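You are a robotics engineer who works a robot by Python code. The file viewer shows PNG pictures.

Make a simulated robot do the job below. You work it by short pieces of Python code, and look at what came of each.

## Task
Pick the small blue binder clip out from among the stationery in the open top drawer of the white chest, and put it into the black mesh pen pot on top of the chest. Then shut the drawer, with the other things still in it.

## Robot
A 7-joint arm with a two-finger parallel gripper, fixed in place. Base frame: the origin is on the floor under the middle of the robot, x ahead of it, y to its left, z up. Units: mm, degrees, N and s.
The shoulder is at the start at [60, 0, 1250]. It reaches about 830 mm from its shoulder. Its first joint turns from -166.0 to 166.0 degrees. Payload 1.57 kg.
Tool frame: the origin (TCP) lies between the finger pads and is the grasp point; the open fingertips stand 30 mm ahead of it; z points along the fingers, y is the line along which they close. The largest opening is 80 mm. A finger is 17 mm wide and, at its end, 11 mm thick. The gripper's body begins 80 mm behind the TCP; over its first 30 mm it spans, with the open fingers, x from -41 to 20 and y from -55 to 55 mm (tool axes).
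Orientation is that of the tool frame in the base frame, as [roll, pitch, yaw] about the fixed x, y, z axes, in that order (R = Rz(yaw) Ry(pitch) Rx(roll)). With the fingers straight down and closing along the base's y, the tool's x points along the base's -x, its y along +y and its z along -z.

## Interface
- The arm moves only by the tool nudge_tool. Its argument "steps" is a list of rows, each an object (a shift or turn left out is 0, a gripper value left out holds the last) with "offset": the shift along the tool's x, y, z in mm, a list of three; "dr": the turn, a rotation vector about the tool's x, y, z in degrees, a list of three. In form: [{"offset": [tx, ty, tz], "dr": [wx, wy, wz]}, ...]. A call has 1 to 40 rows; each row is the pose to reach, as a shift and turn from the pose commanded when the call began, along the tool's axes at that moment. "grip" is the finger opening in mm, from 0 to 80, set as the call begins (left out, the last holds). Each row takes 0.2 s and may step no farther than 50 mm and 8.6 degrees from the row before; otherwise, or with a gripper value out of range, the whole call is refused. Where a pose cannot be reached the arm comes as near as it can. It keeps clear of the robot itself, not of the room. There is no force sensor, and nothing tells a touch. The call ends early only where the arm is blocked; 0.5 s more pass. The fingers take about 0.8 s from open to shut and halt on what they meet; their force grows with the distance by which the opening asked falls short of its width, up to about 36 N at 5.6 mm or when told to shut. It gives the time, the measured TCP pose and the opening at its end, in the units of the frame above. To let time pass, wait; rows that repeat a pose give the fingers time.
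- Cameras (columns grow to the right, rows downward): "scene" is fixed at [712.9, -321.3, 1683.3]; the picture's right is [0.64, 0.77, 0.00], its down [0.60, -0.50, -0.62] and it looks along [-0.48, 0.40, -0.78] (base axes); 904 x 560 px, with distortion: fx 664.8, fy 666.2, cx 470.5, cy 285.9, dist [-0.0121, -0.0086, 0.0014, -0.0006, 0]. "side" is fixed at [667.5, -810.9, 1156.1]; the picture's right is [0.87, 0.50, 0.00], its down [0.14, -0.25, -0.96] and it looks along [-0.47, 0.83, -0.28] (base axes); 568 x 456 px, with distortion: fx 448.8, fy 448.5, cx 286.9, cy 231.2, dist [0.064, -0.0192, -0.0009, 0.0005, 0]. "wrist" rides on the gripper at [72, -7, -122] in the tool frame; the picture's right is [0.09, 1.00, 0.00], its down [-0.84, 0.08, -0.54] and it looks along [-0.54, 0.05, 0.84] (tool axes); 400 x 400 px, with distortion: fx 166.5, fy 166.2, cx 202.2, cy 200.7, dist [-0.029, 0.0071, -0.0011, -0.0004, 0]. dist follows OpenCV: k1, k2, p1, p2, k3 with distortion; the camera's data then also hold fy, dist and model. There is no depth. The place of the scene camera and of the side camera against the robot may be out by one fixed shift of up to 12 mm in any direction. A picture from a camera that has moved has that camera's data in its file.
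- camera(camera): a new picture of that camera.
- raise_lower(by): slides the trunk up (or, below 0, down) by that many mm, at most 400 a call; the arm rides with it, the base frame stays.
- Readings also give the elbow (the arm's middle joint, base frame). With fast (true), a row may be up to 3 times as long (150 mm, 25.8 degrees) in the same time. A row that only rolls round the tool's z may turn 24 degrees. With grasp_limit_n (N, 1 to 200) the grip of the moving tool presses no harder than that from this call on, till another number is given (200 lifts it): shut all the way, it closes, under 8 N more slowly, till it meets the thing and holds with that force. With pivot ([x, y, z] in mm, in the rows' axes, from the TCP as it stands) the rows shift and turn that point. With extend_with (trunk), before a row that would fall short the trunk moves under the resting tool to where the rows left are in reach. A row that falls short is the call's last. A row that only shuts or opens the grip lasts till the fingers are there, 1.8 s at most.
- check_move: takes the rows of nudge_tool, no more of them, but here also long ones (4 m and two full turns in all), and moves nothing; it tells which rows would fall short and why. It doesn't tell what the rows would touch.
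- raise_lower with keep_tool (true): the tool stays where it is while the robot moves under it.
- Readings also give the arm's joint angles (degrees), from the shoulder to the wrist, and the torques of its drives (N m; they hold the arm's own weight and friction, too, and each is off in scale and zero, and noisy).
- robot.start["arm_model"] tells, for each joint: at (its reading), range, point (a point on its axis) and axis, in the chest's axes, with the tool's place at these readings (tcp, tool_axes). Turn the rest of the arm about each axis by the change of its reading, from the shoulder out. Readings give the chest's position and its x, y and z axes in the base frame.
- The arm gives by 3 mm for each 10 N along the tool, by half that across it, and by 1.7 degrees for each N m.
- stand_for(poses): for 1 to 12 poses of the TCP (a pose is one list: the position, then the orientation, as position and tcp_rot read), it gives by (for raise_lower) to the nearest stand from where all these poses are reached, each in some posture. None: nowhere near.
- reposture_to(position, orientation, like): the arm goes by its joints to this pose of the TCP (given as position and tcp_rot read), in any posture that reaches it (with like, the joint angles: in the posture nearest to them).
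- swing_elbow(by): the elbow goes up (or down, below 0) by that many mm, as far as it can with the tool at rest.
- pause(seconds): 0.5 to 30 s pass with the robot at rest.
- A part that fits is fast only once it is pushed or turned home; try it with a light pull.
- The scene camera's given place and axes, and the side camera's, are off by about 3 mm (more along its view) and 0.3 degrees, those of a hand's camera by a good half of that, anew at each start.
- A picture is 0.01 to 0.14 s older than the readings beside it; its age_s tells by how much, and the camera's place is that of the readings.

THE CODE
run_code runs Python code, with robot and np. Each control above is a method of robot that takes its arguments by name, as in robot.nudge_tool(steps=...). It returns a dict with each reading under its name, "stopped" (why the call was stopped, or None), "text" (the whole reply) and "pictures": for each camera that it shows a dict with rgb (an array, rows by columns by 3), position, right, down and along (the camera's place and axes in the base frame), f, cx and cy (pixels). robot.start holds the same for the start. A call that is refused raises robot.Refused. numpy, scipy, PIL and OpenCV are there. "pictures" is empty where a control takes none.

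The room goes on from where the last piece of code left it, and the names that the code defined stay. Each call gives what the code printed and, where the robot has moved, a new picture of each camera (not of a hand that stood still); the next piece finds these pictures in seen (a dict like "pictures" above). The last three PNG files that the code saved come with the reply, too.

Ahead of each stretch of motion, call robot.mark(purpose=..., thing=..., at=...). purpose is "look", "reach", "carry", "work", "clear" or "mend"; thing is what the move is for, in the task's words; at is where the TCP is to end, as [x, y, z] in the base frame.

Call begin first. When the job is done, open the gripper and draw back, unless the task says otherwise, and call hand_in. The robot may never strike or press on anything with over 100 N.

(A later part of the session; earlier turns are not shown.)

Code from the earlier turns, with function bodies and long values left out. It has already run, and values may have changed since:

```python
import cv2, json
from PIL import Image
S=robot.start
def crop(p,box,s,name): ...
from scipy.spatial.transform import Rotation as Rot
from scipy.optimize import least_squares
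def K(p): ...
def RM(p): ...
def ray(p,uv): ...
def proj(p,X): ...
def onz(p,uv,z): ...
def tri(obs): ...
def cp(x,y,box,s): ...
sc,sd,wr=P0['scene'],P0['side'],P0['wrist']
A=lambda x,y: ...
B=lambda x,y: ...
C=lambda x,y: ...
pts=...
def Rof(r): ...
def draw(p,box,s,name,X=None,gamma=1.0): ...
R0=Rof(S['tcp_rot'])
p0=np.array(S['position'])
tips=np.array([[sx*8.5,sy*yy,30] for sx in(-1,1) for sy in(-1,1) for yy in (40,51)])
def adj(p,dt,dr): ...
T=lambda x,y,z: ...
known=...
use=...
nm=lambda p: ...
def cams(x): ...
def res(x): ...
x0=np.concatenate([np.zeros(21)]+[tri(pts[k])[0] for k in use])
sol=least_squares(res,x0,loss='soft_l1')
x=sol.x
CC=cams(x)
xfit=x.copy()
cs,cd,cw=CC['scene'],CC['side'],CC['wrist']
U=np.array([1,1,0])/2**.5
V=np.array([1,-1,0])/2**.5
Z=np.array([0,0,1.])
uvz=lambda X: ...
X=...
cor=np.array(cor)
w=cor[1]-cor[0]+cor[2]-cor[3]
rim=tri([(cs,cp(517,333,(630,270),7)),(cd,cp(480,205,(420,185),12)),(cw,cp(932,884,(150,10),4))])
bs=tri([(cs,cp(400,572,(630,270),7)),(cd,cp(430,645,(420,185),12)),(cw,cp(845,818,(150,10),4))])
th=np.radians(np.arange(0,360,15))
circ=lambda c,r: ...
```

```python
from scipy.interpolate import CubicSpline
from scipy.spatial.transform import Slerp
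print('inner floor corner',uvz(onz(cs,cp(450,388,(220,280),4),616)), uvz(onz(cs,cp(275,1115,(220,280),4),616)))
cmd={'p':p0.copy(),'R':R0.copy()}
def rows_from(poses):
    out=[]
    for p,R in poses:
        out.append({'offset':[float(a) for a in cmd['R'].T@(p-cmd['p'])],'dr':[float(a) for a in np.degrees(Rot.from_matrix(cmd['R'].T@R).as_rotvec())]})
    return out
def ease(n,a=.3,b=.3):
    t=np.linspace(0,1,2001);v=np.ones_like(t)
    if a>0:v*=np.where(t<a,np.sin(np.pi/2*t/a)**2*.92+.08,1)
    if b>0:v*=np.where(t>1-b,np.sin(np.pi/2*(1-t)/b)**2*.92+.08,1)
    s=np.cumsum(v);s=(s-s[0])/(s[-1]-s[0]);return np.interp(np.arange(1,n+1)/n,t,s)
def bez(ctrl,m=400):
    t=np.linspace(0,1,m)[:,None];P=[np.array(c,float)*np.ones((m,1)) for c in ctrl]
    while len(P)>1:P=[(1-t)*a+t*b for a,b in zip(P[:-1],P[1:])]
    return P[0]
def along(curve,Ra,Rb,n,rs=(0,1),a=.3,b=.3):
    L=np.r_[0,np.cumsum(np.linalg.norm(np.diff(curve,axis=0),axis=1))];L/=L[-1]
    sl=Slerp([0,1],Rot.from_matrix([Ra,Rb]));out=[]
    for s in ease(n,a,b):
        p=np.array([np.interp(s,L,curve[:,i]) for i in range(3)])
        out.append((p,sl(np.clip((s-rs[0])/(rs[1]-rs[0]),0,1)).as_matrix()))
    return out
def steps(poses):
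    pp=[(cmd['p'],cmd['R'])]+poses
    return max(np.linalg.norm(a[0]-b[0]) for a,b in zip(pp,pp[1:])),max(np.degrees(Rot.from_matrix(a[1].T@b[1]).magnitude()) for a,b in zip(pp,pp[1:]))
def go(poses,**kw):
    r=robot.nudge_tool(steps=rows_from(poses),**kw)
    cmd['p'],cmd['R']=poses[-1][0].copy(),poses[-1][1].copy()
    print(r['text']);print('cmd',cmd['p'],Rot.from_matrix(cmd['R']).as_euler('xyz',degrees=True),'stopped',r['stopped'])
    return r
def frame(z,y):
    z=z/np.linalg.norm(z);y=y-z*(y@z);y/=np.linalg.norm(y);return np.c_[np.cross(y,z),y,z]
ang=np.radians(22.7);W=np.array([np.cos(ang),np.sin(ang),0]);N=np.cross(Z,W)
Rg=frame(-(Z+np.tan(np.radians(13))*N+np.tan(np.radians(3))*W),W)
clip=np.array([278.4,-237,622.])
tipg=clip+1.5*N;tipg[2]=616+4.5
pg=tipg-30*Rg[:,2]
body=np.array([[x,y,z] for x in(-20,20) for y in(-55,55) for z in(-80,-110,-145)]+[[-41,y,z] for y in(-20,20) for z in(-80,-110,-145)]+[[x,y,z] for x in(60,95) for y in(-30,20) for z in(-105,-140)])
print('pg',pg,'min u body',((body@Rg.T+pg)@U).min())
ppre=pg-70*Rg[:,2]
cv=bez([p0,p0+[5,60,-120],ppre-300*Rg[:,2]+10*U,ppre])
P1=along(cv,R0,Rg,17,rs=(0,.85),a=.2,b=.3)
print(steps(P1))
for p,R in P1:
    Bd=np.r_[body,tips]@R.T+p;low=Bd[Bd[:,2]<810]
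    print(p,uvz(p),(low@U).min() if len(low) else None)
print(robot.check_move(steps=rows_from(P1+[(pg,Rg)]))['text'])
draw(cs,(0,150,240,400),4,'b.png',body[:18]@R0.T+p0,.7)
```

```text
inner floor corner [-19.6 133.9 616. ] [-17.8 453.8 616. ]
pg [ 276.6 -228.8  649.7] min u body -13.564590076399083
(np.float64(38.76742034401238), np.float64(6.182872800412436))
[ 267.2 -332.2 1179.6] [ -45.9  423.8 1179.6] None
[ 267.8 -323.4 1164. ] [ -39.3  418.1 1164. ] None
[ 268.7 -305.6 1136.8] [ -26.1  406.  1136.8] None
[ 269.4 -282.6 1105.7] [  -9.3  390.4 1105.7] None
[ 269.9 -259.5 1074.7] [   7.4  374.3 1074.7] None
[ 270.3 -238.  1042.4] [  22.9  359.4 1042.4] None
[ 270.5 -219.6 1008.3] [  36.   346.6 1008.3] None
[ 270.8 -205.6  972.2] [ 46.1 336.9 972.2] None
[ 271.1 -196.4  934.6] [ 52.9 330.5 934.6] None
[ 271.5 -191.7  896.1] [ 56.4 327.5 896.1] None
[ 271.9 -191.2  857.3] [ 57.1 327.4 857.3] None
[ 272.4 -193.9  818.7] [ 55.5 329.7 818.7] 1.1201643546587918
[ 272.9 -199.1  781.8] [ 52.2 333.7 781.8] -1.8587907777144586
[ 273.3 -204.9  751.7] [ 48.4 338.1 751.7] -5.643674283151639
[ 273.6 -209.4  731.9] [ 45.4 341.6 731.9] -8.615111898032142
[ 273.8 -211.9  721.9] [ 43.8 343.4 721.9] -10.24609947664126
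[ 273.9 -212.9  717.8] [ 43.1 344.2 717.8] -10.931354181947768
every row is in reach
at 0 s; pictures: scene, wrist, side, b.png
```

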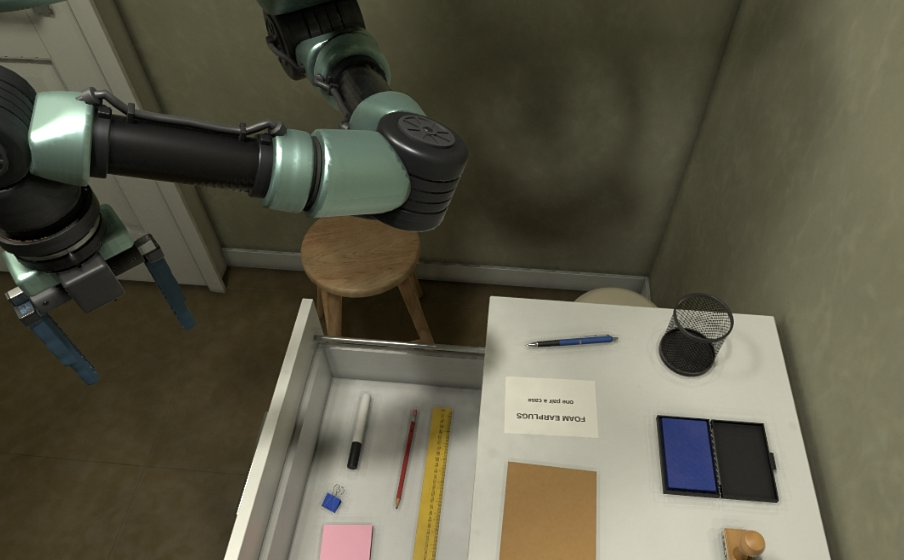

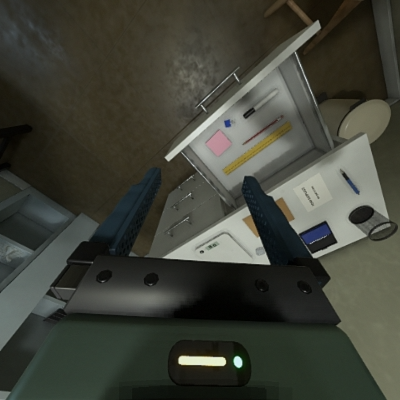

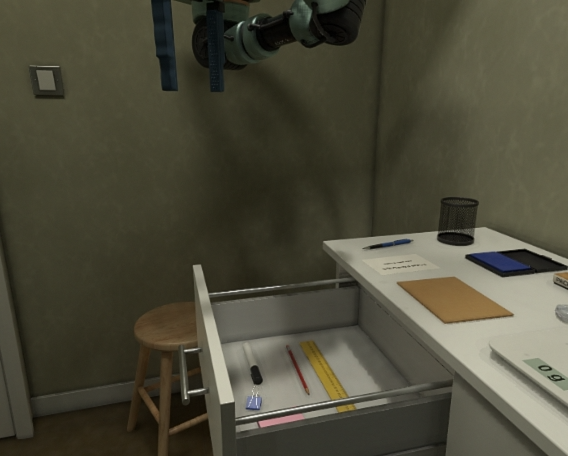

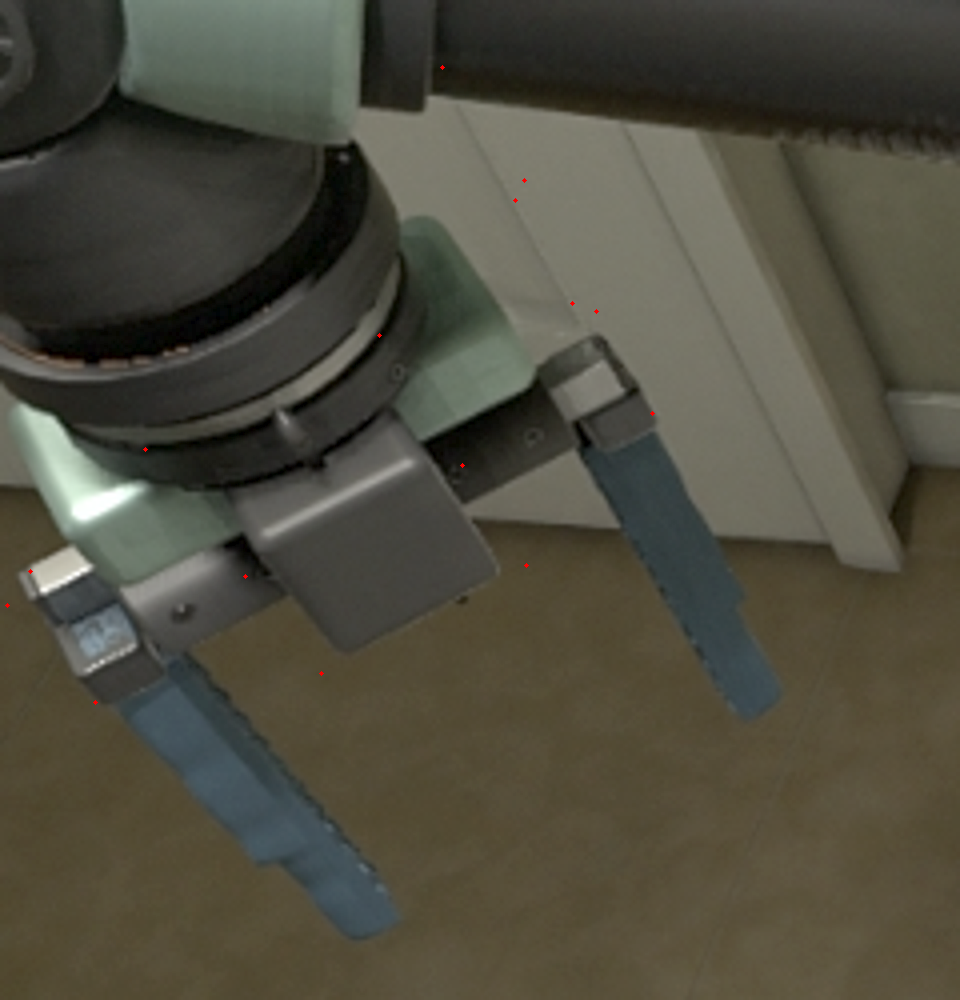

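```python
Rg=frame(-(Z+np.tan(np.radians(11))*N+np.tan(np.radians(2))*W),W)
pg=tipg-30*Rg[:,2]
ppre=pg-55*Rg[:,2]
cv=bez([p0,p0+[5,50,-120],ppre-260*Rg[:,2]+10*U,ppre])
P1=along(cv,R0,Rg,17,rs=(0,.85),a=.2,b=.3)
print(steps(P1),ppre)
robot.mark(purpose='reach',thing='small blue binder clip',at=[float(a) for a in pg])
r=go(P1,grip=44)
```

```text
(np.float64(38.936710981366815), np.float64(6.13951971385231)) [ 274.3 -219.5  703.9]
clock: 3.9
position: [273.3, -218.4, 703.5]
tcp_rot: [-177.9, 11.1, 112.7]
finger_gap: 44.4
joint angles: [-22.3, 61.0, 133.0, 102.1, -40.8, -51.2, -38.9]
joint torques: [0.39, 5.93, -3.79, 2.35, 0.0, 0.21, 0.08]
elbow: [301.5, 76.1, 1087.5]
joints allow a turn about the tool's z of: [240.0, -190.0]
trunk travel left (down, up): [-625.0, 365.0]
chest position: [-0.6, 0.3, 1250.1]
chest axes: [[1.0, 0.0, 0.0], [0.0, 1.0, 0.0], [0.0, 0.0, 1.0]]
cmd [ 274.3 -219.5  703.9] [-178.    11.   112.7] stopped None
at 4 s; pictures: scene, wrist, side
```

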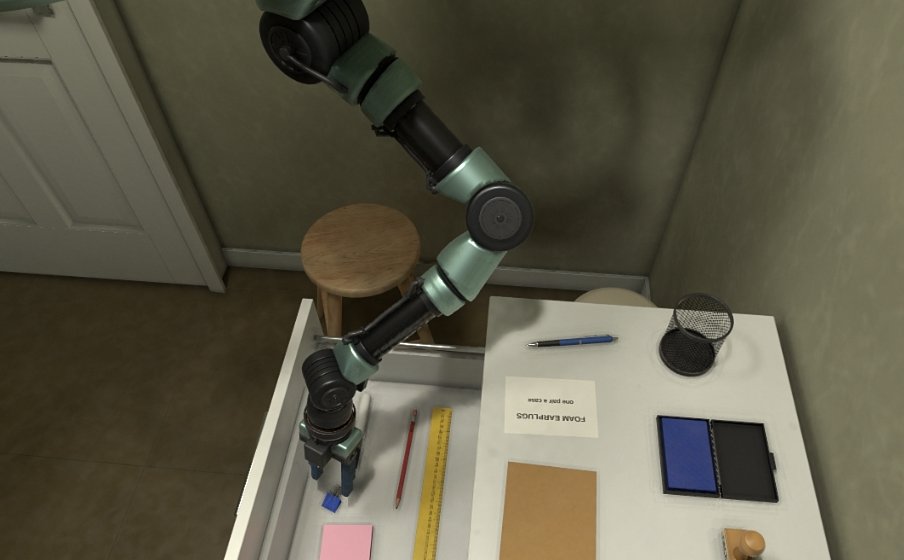

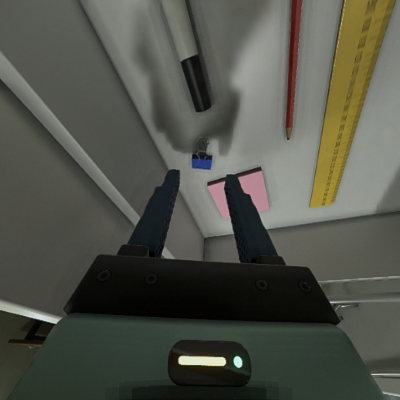

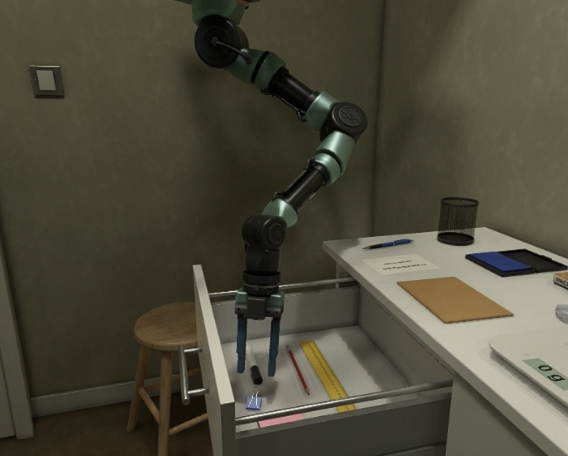

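```python
P1s=dict(seen);r1=r
def fixc(P):
    return adj(P['scene'],xfit[0:3]+xfit[3:6],xfit[6:9]),adj(P['side'],xfit[0:3]+xfit[9:12],xfit[12:15])
s1,d1=fixc(P1s);w1=P1s['wrist']
def tipsof(r,g):
    t=np.array([[sx*8.5,sy*yy,30] for sx in(-1,1) for sy in(-1,1) for yy in (g/2,g/2+11)]);return t@Rof(r['tcp_rot']).T+np.array(r['position'])
Xt=tipsof(r,44.4)
extra=np.array([[351.6,-161.8,619.5],[301,-265,622],[349.4,-206.7,622]])
draw(w1,(150,90,310,210),8,'a.png',np.r_[cor,Xt,extra],.7)
draw(s1,(295,440,385,540),10,'b.png',np.r_[cor,Xt],.7)
draw(d1,(220,340,300,425),12,'c.png',np.r_[cor,Xt],.7)
```

```text
at 4 s; pictures: a.png, b.png, c.png
```

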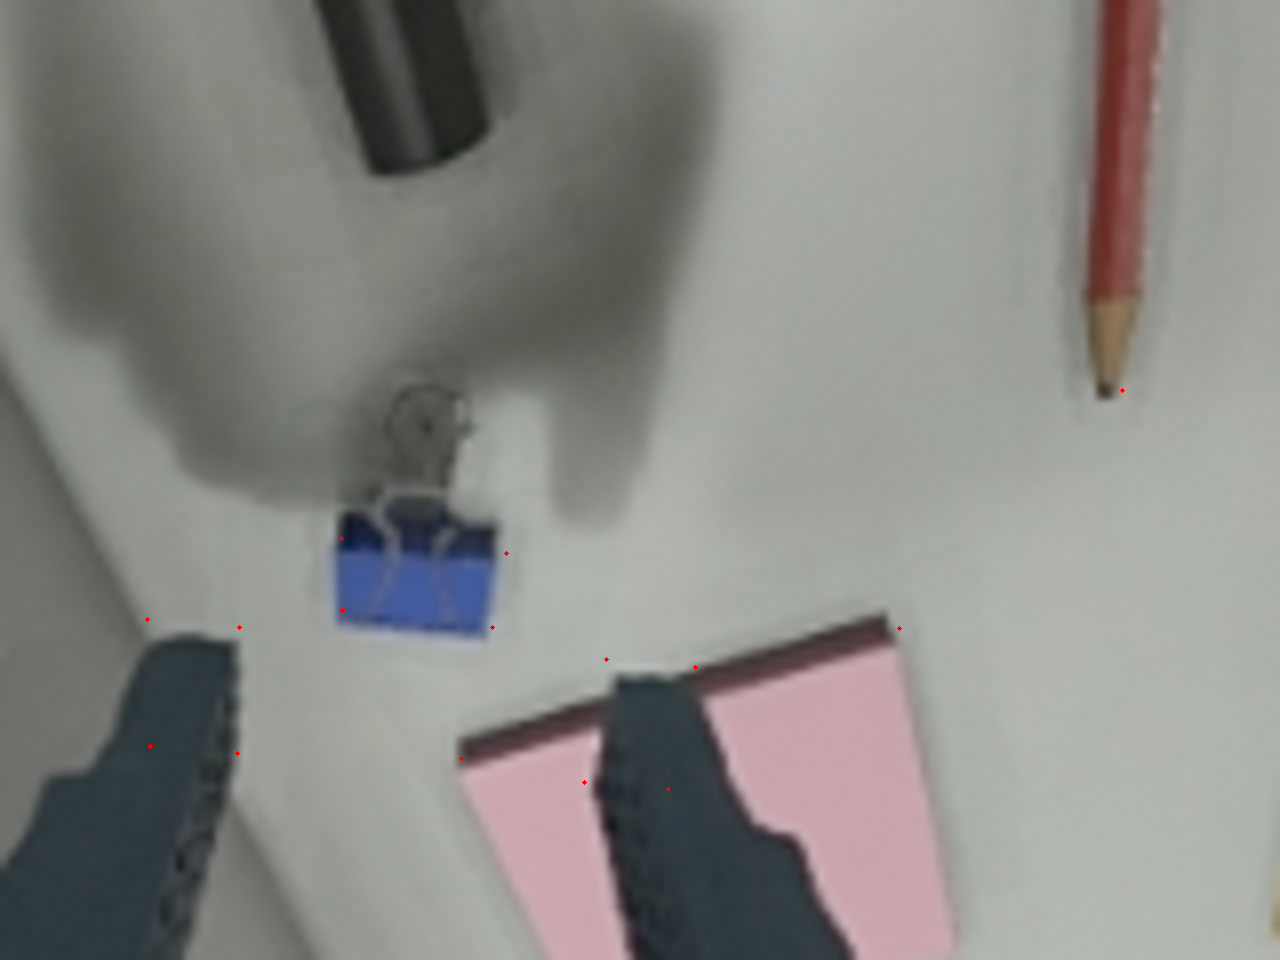

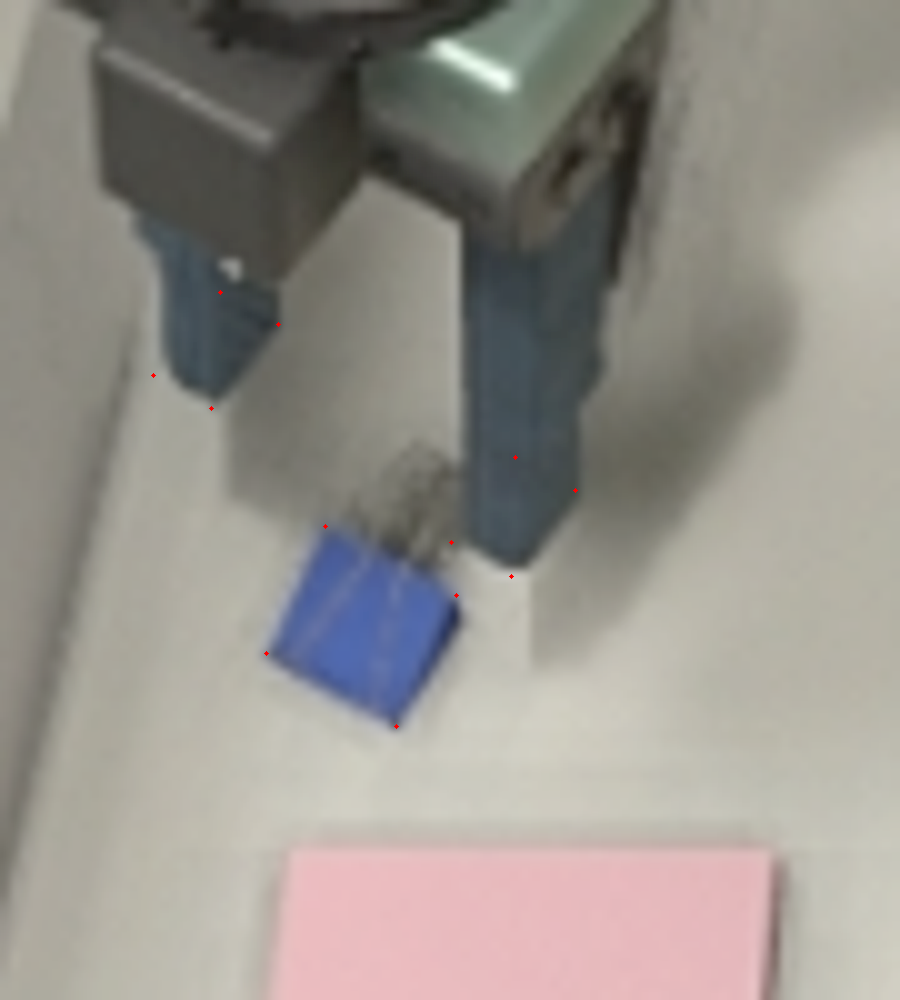

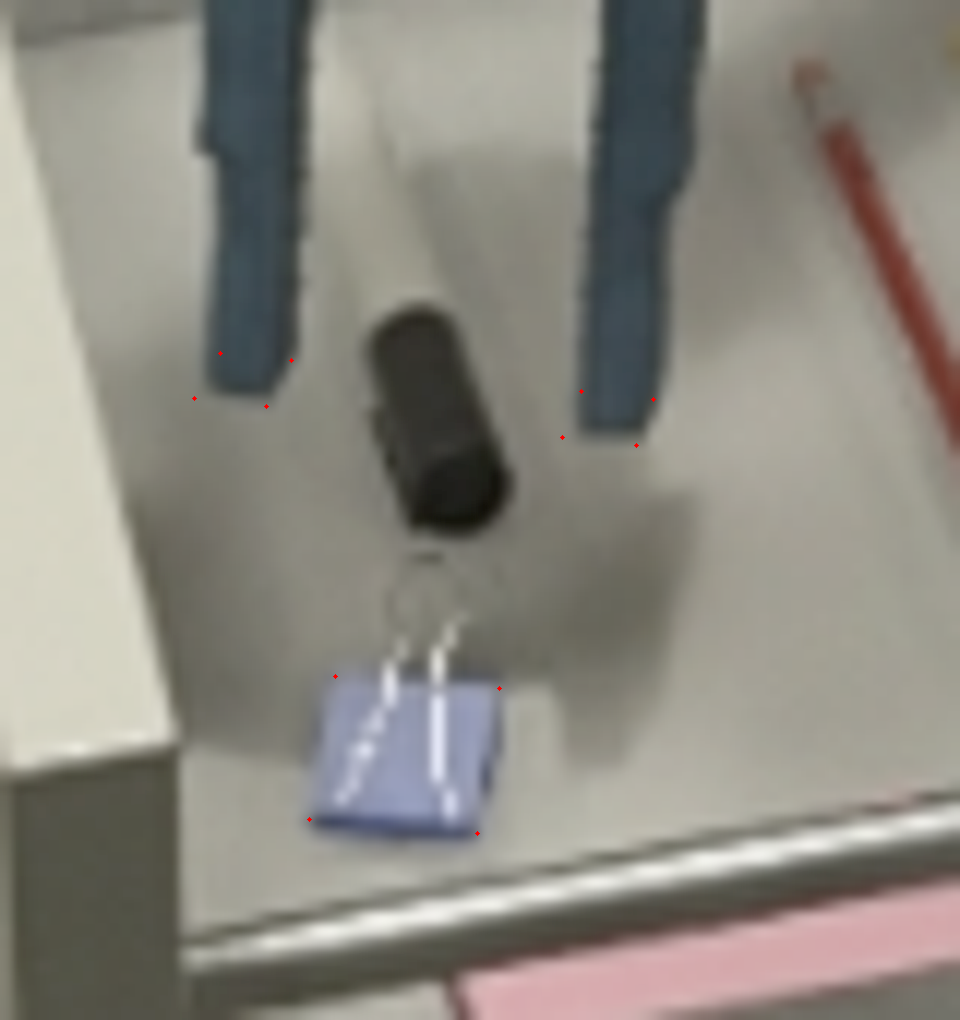

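```python
Wc=lambda x,y:(w1,cp(x,y,(150,90),8));Sc=lambda x,y:(s1,cp(x,y,(295,440),10));Dc=lambda x,y:(d1,cp(x,y,(220,340),12))
c2=[]
for o in [[Wc(334,548),Sc(324,526),Dc(332,677)],[Wc(494,561),Sc(456,594),Dc(500,688)],[Wc(487,637),Sc(396,724),Dc(477,832)],[Wc(337,624),Sc(268,653),Dc(310,820)]]:
    X,e=tri(o);c2.append(X);print(X,e)
c2=np.array(c2);print(c2.mean(0))
print('bottom back',tri([Wc(497,523),Sc(463,617)]))
print('pencil',tri([Wc(1105,397),(cs,pts['penciltip'][0][1]),(cd,pts['penciltip'][1][1])]))
print('pink',tri([Wc(459,770),Sc(287,847)]),tri([Wc(895,640),Sc(773,850)]))
# heights of vertical edges
for top,bot in [(c2[0],(342,510)),(c2[1],(497,523)),(tri([Wc(459,770),Sc(287,847)])[0],(459,740)),(tri([Wc(895,640),Sc(773,850)])[0],(886,612))]:
    zs=np.arange(0,20,.1);e=[np.linalg.norm(proj(w1,top-[0,0,h])[0]-Wc(*bot)[1]) for h in zs];print(top[2]-zs[np.argmin(e)],min(e))
for z in(614,615,616,617): print(z,onz(w1,Wc(342,510)[1],z),onz(w1,Wc(497,523)[1],z),onz(w1,Wc(487,637)[1],z+1),onz(w1,Wc(337,624)[1],z+1))
```

```text
[ 263.2 -233.9  628.6] [0.8 0.8 0.3]
[ 286.  -223.8  628.4] [1.4 0.8 0.7]
[ 294.  -241.8  618.8] [0.8 0.8 0.5]
[ 271.  -251.6  618.9] [1.1 1.  0.6]
[ 278.5 -237.8  623.7]
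bottom back (array([ 285.4, -223.7,  617.7]), array([0.6, 0.6]))
pencil (array([ 351.6, -162.8,  618.1]), array([1.2, 1. , 0.2]))
pink (array([ 301.4, -265.4,  624.6]), array([0.4, 0.4])) (array([ 349.9, -207.6,  623.1]), array([0.7, 0.7]))
617.8376729511621 0.4033714450718535
617.571356914076 0.8022405149862486
616.2200445044714 0.450039005092598
615.1454259814773 0.39699703748527687
614 [ 263.2 -236.   614. ] [ 286. -226.  614.] [ 294.8 -244.8  615. ] [ 271.4 -255.1  615. ]
615 [ 263.1 -235.5  615. ] [ 285.7 -225.5  615. ] [ 294.5 -244.3  616. ] [ 271.2 -254.5  616. ]
616 [ 263. -235.  616.] [ 285.5 -225.   616. ] [ 294.2 -243.7  617. ] [ 271.  -253.9  617. ]
617 [ 262.8 -234.5  617. ] [ 285.2 -224.5  617. ] [ 293.9 -243.1  618. ] [ 270.8 -253.3  618. ]
at 4 s; pictures: none, as the robot has not moved
```

```python
clip=np.array([278.5,-238.2,622.])
tipg=clip+1.8*N;tipg[2]=620.0
off=np.array(r['position'])-cmd['p']
pg=tipg-30*Rg[:,2]
P2=along(bez([cmd['p'],pg-off]),Rg,Rg,5,a=.3,b=.55)
print(pg,steps(P2))
robot.mark(purpose='reach',thing='small blue binder clip',at=[float(a) for a in pg])
r=go(P2)
P={n:robot.camera(camera=n)['pictures'][n] for n in('scene','side','wrist')}
s2,d2=fixc(P);w2=P['wrist'];Xt=tipsof(r,44.4)
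draw(w2,(150,130,260,220),10,'a.png',np.r_[c2,Xt],.7)
draw(d2,(220,360,300,430),12,'c.png',np.r_[c2,Xt],.7)
```

```text
[ 276.5 -230.9  649.4] (np.float64(17.53230260514667), np.float64(1.1931924944426496e-14))
clock: 5.3
position: [278.3, -231.3, 650.6]
tcp_rot: [-177.8, 11.1, 112.8]
finger_gap: 44.4
joint angles: [-17.6, 53.8, 132.3, 88.4, -40.4, -45.5, -35.4]
joint torques: [0.02, 6.27, -3.33, 2.57, 0.08, 0.16, 0.03]
elbow: [286.6, 47.2, 1058.0]
joints allow a turn about the tool's z of: [230.0, -190.0]
trunk travel left (down, up): [-625.0, 365.0]
chest position: [-0.6, 0.3, 1250.1]
chest axes: [[1.0, 0.0, 0.0], [0.0, 1.0, 0.0], [0.0, 0.0, 1.0]]
cmd [ 277.5 -232.   649.8] [-178.    11.   112.7] stopped None
at 5 s; pictures: scene, wrist, side, a.png, c.png
```

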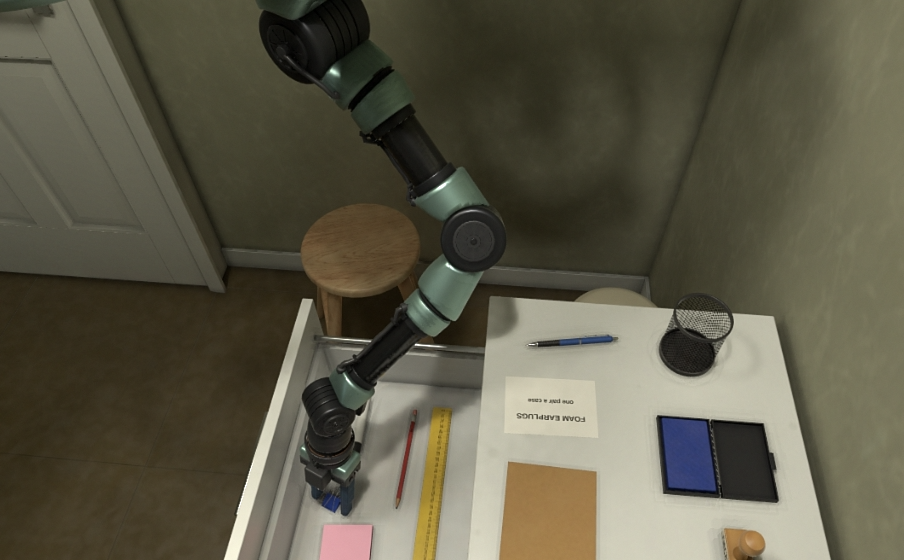

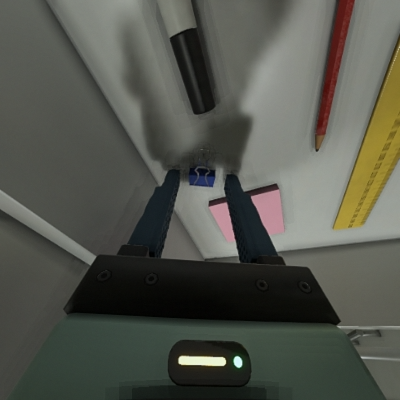

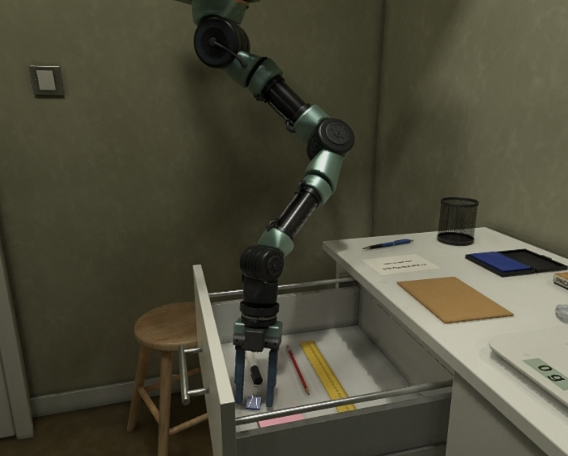

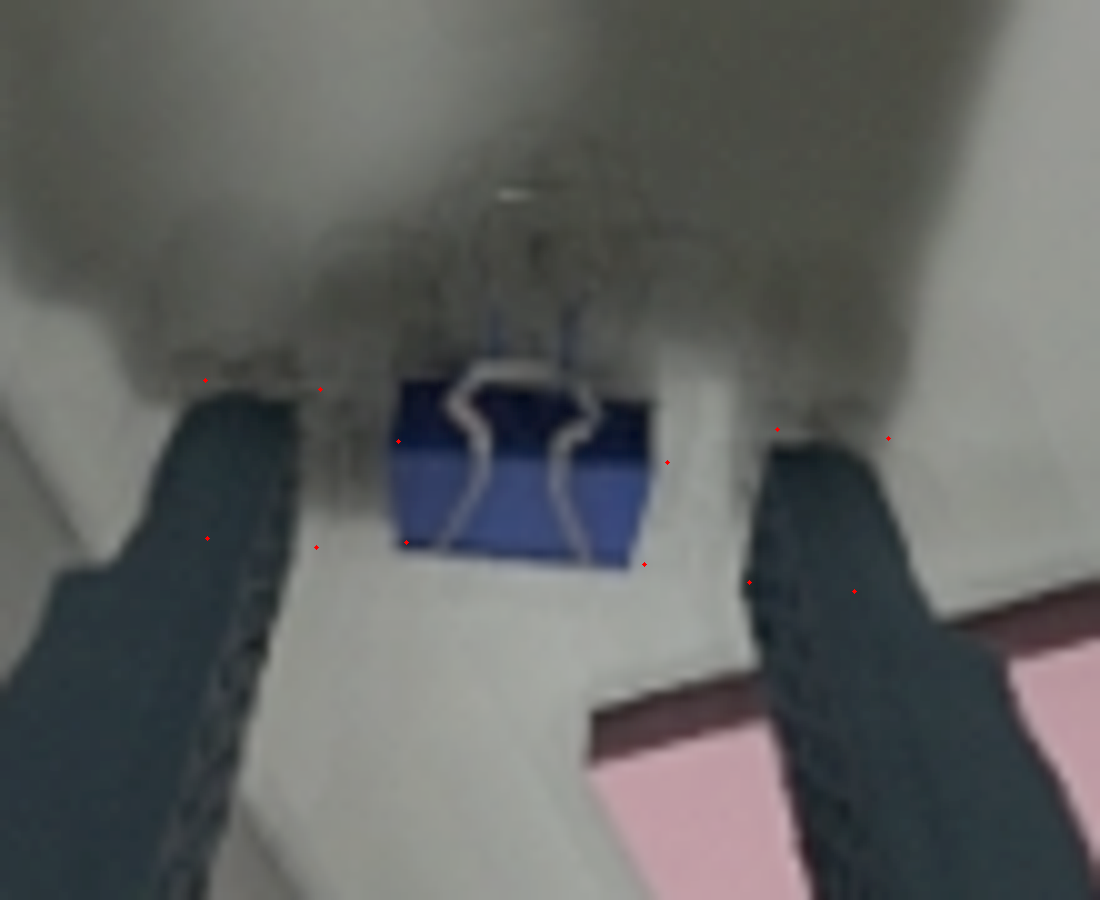

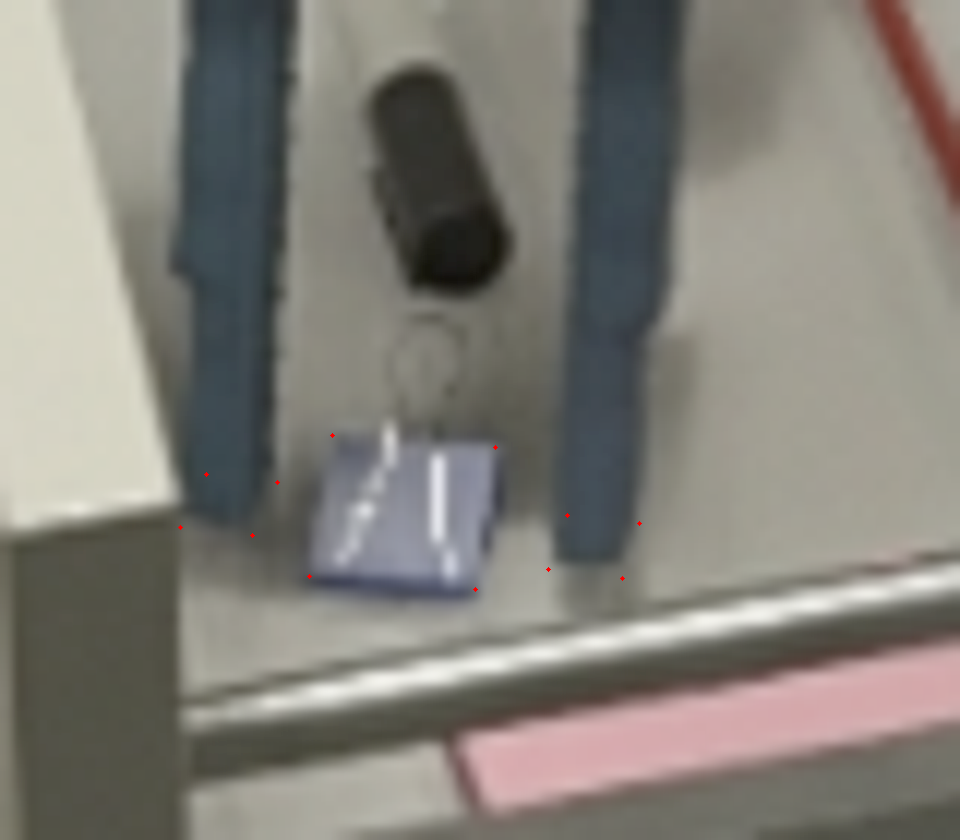

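```python
pt=cmd['p']+np.array([0,0,-1.7])-0.8*W
robot.mark(purpose='reach',thing='small blue binder clip',at=[float(a) for a in pt])
r=go([(pt,Rg)],grip=0,grasp_limit_n=20)
P={n:robot.camera(camera=n)['pictures'][n] for n in('scene','side','wrist')}
s2,d2=fixc(P);w2=P['wrist']
draw(w2,(150,130,260,220),10,'a.png',None,.7)
draw(d2,(220,360,300,430),12,'c.png',None,.7)
```

```text
clock: 6.5
position: [275.8, -233.6, 648.4]
tcp_rot: [-177.8, 11.1, 112.8]
finger_gap: 24.4
joint angles: [-17.4, 53.4, 132.3, 88.0, -40.2, -45.4, -35.4]
joint torques: [-0.1, 6.5, -3.42, 2.13, 0.08, 0.17, 0.02]
elbow: [286.0, 45.9, 1056.0]
joints allow a turn about the tool's z of: [230.0, -190.0]
trunk travel left (down, up): [-625.0, 365.0]
chest position: [-0.6, 0.3, 1250.1]
chest axes: [[1.0, 0.0, 0.0], [0.0, 1.0, 0.0], [0.0, 0.0, 1.0]]
cmd [ 276.8 -232.3  648.1] [-178.    11.   112.7] stopped None
at 6 s; pictures: scene, wrist, side, a.png, c.png
```

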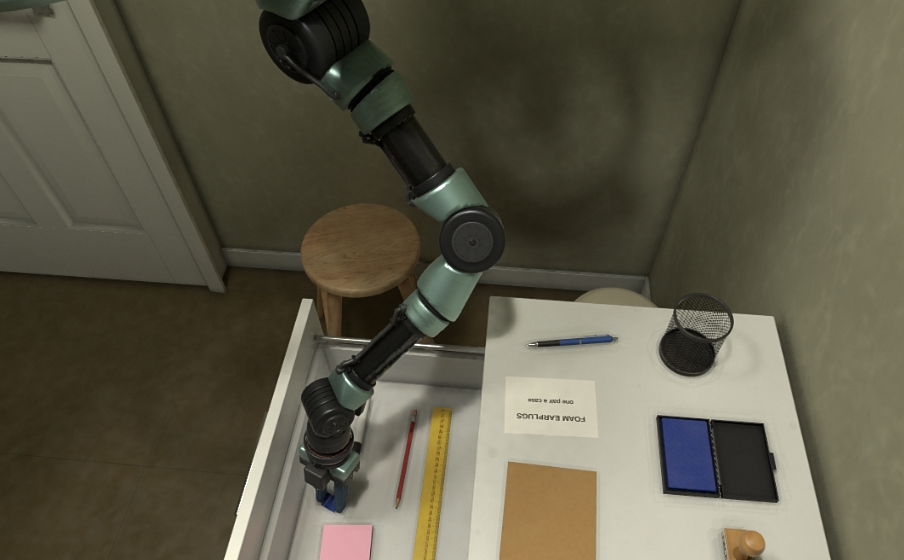

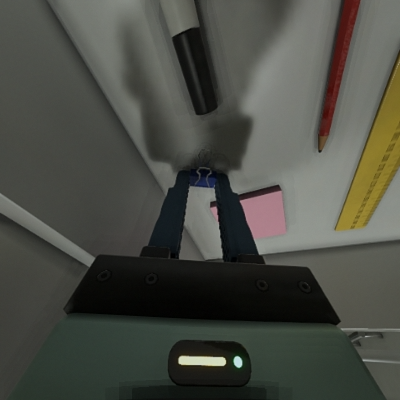

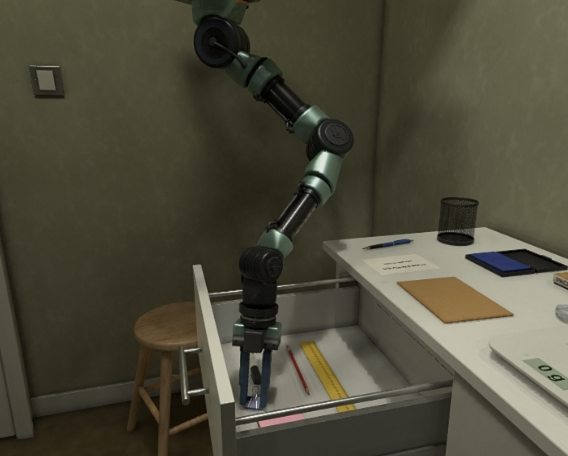

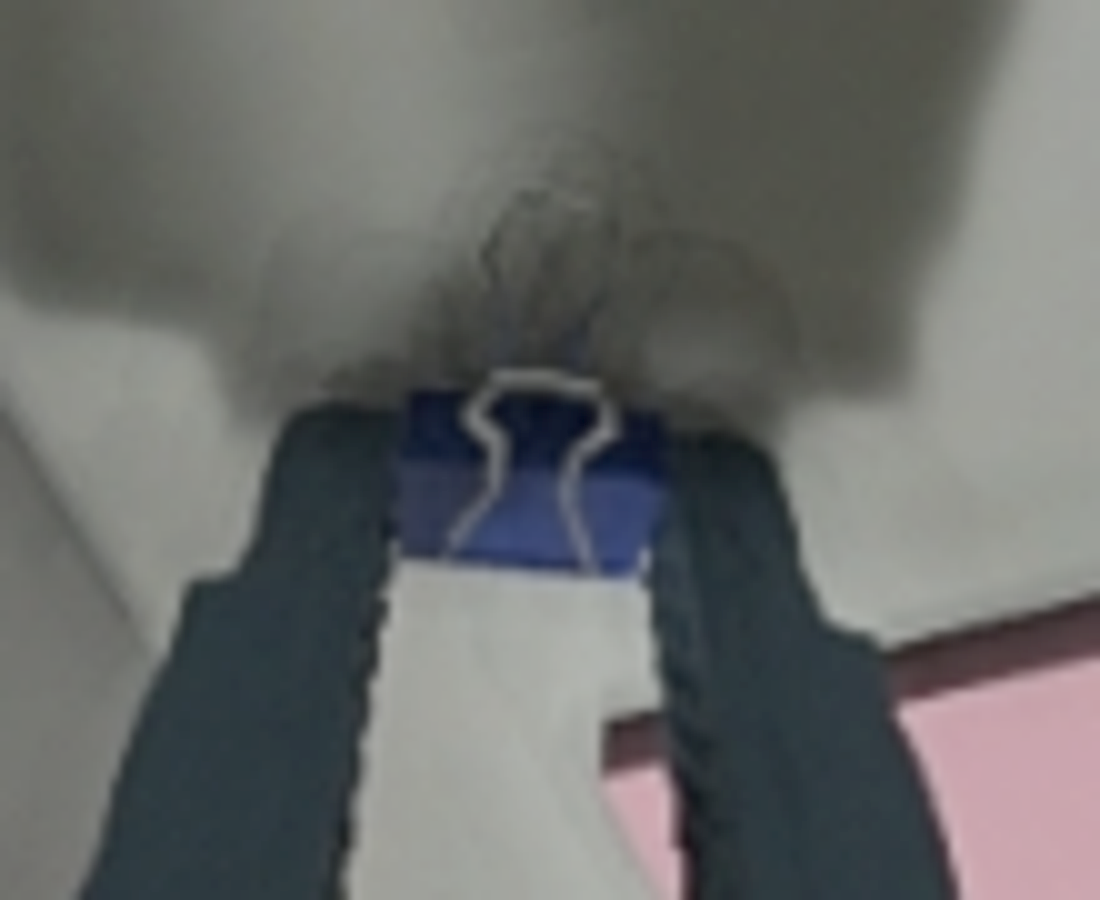

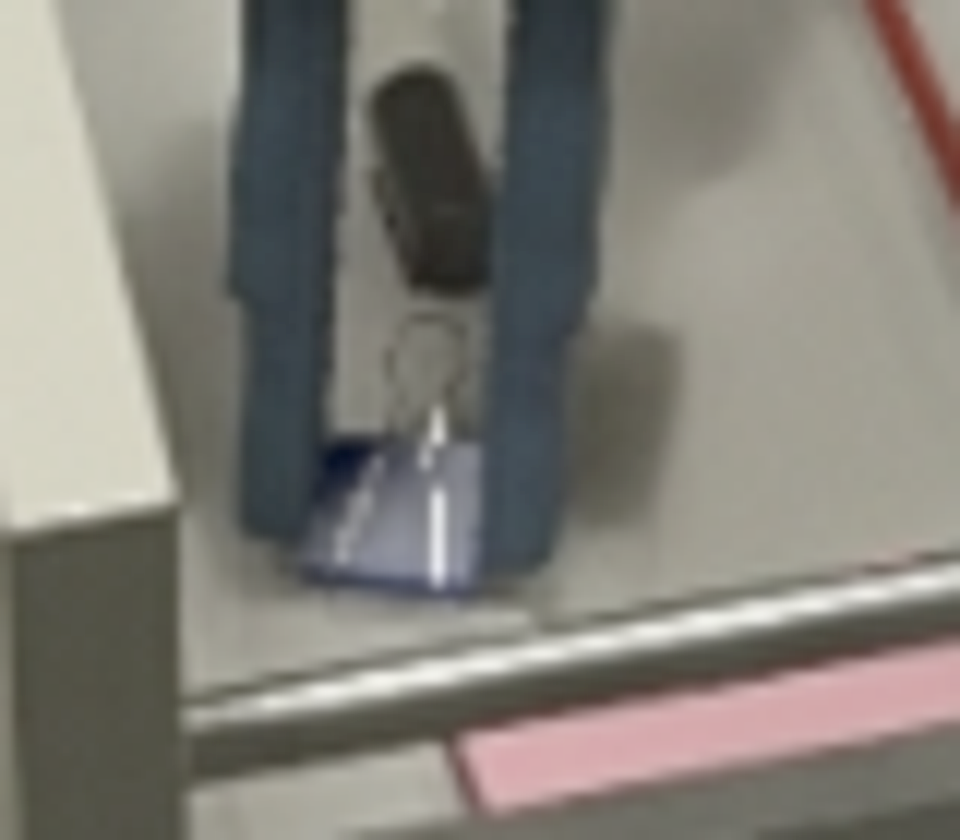

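```python
print('wall foot',uvz(onz(cs,(230,268),0)),uvz(onz(cs,(640,291),0)),'top back corner',uvz(onz(cs,(774,316),820)))
pot=np.array([511.7,284.8,915.])
ya=np.radians(120);Xp=np.array([np.cos(ya),np.sin(ya),0])
Rp=frame(-Z,np.cross(-Z,Xp))
pov=pot-2*Xp+[0,0,60]
a=cmd['p']
cv=bez([a,a-200*Rg[:,2],a+[10,50,400],pov+[-70,-150,90],pov+[0,0,55],pov])
P3=along(cv,Rg,Rp,24,rs=(.15,.85),a=.22,b=.25)
print(steps(P3))
for p,R in P3: print(uvz(p+30*R[:,2]),np.linalg.norm((p-pot)[:2]).round())
pin=pov-[0,0,105]
print(robot.check_move(steps=rows_from(P3+[(pin,Rp)]))['text'])
```

```text
wall foot [-616.9 -587.5    0. ] [ 712.8 -610.3    0. ] top back corner [709.8  80.  820. ]
(np.float64(42.72837943041316), np.float64(1.0208990070434545))
[ 28.8 364.1 623.2] 567.0
[ 29.9 362.4 634. ] 566.0
[ 32.3 359.2 655.1] 562.0
[ 36.6 354.8 687.2] 557.0
[ 43.7 349.4 726.6] 548.0
[ 54.6 343.1 767.4] 536.0
[ 69.7 336.1 806.8] 520.0
[ 89.6 328.1 843.9] 499.0
[114.4 318.8 877.6] 473.0
[143.7 308.3 907.2] 442.0
[176.7 296.9 932.3] 407.0
[212.4 284.5 952.8] 370.0
[250.  271.6 969.1] 331.0
[289.  258.2 981.6] 290.0
[328.8 244.4 990.4] 248.0
[369.1 230.4 995.9] 205.0
[409.7 216.3 998.1] 163.0
[450.3 202.  996.8] 120.0
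[489.6 188.2 991.6] 79.0
[523.2 176.4 982.4] 43.0
[547.  168.  970.3] 18.0
[559.  163.7 957.8] 5.0
[562.3 162.5 949.3] 2.0
[562.7 162.4 945. ] 2.0
every row is in reach
at 6 s; pictures: scene, wrist, side
```

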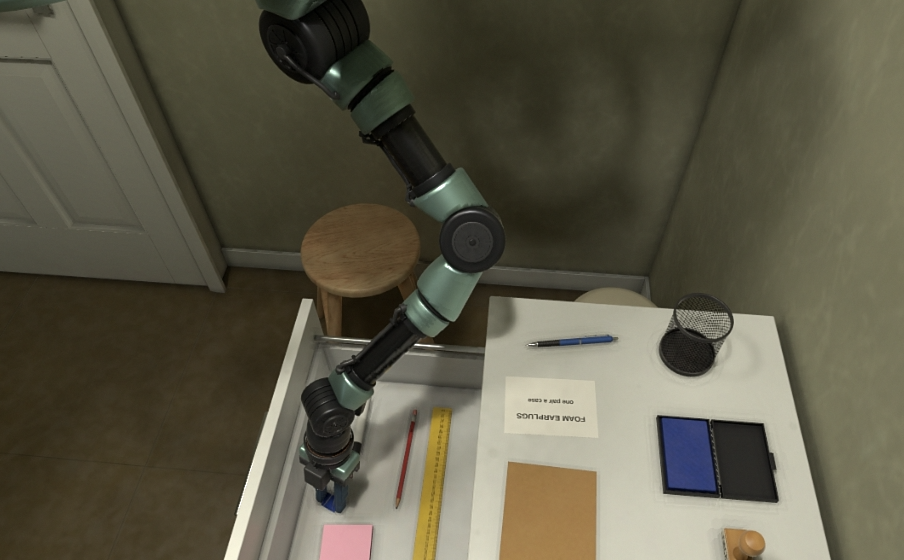

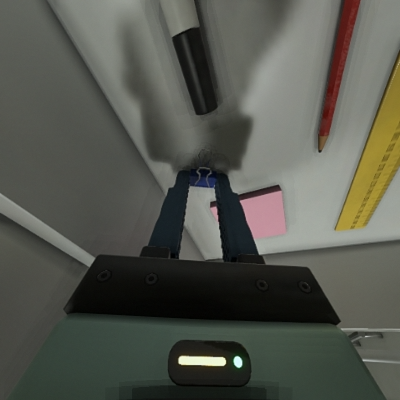

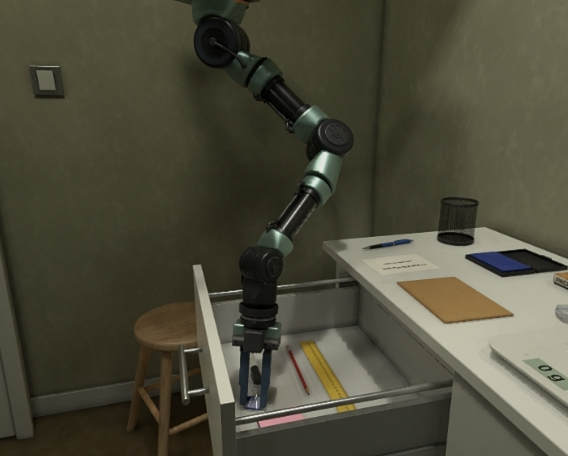

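```python
robot.mark(purpose='carry',thing='small blue binder clip',at=[float(a) for a in pin])
r=go(P3)
P={n:robot.camera(camera=n)['pictures'][n] for n in('scene','side','wrist')}
s3,d3=fixc(P);w3=P['wrist'];Xt=tipsof(r,24.4)
draw(w3,(130,100,280,250),7,'a.png',np.r_[circ(pot-[0,0,1.7],40),Xt],.7)
draw(d3,(420,140,500,255),8,'b.png',np.r_[circ(pot-[0,0,1.7],40),Xt],.7)
draw(s3,(650,230,780,385),6,'c.png',np.r_[circ(pot-[0,0,1.7],40),Xt],.7)
```

```text
clock: 11.7
position: [513.3, 283.5, 975.9]
tcp_rot: [179.9, 0.2, 119.9]
finger_gap: 24.4
joint angles: [-64.0, 94.0, 105.7, 66.3, -100.2, -77.2, 59.4]
joint torques: [-0.58, 12.45, -4.33, -0.76, 0.08, 0.06, -0.01]
elbow: [218.2, 258.0, 1260.8]
joints allow a turn about the tool's z of: [110.0, -240.0]
trunk travel left (down, up): [-625.0, 365.0]
chest position: [1.0, -0.4, 1248.4]
chest axes: [[1.0, 0.0, 0.0], [0.0, 1.0, 0.0], [0.0, 0.0, 1.0]]
cmd [512.7 283.1 975. ] [180.   0. 120.] stopped None
at 12 s; pictures: scene, wrist, side, a.png, b.png, c.png
```

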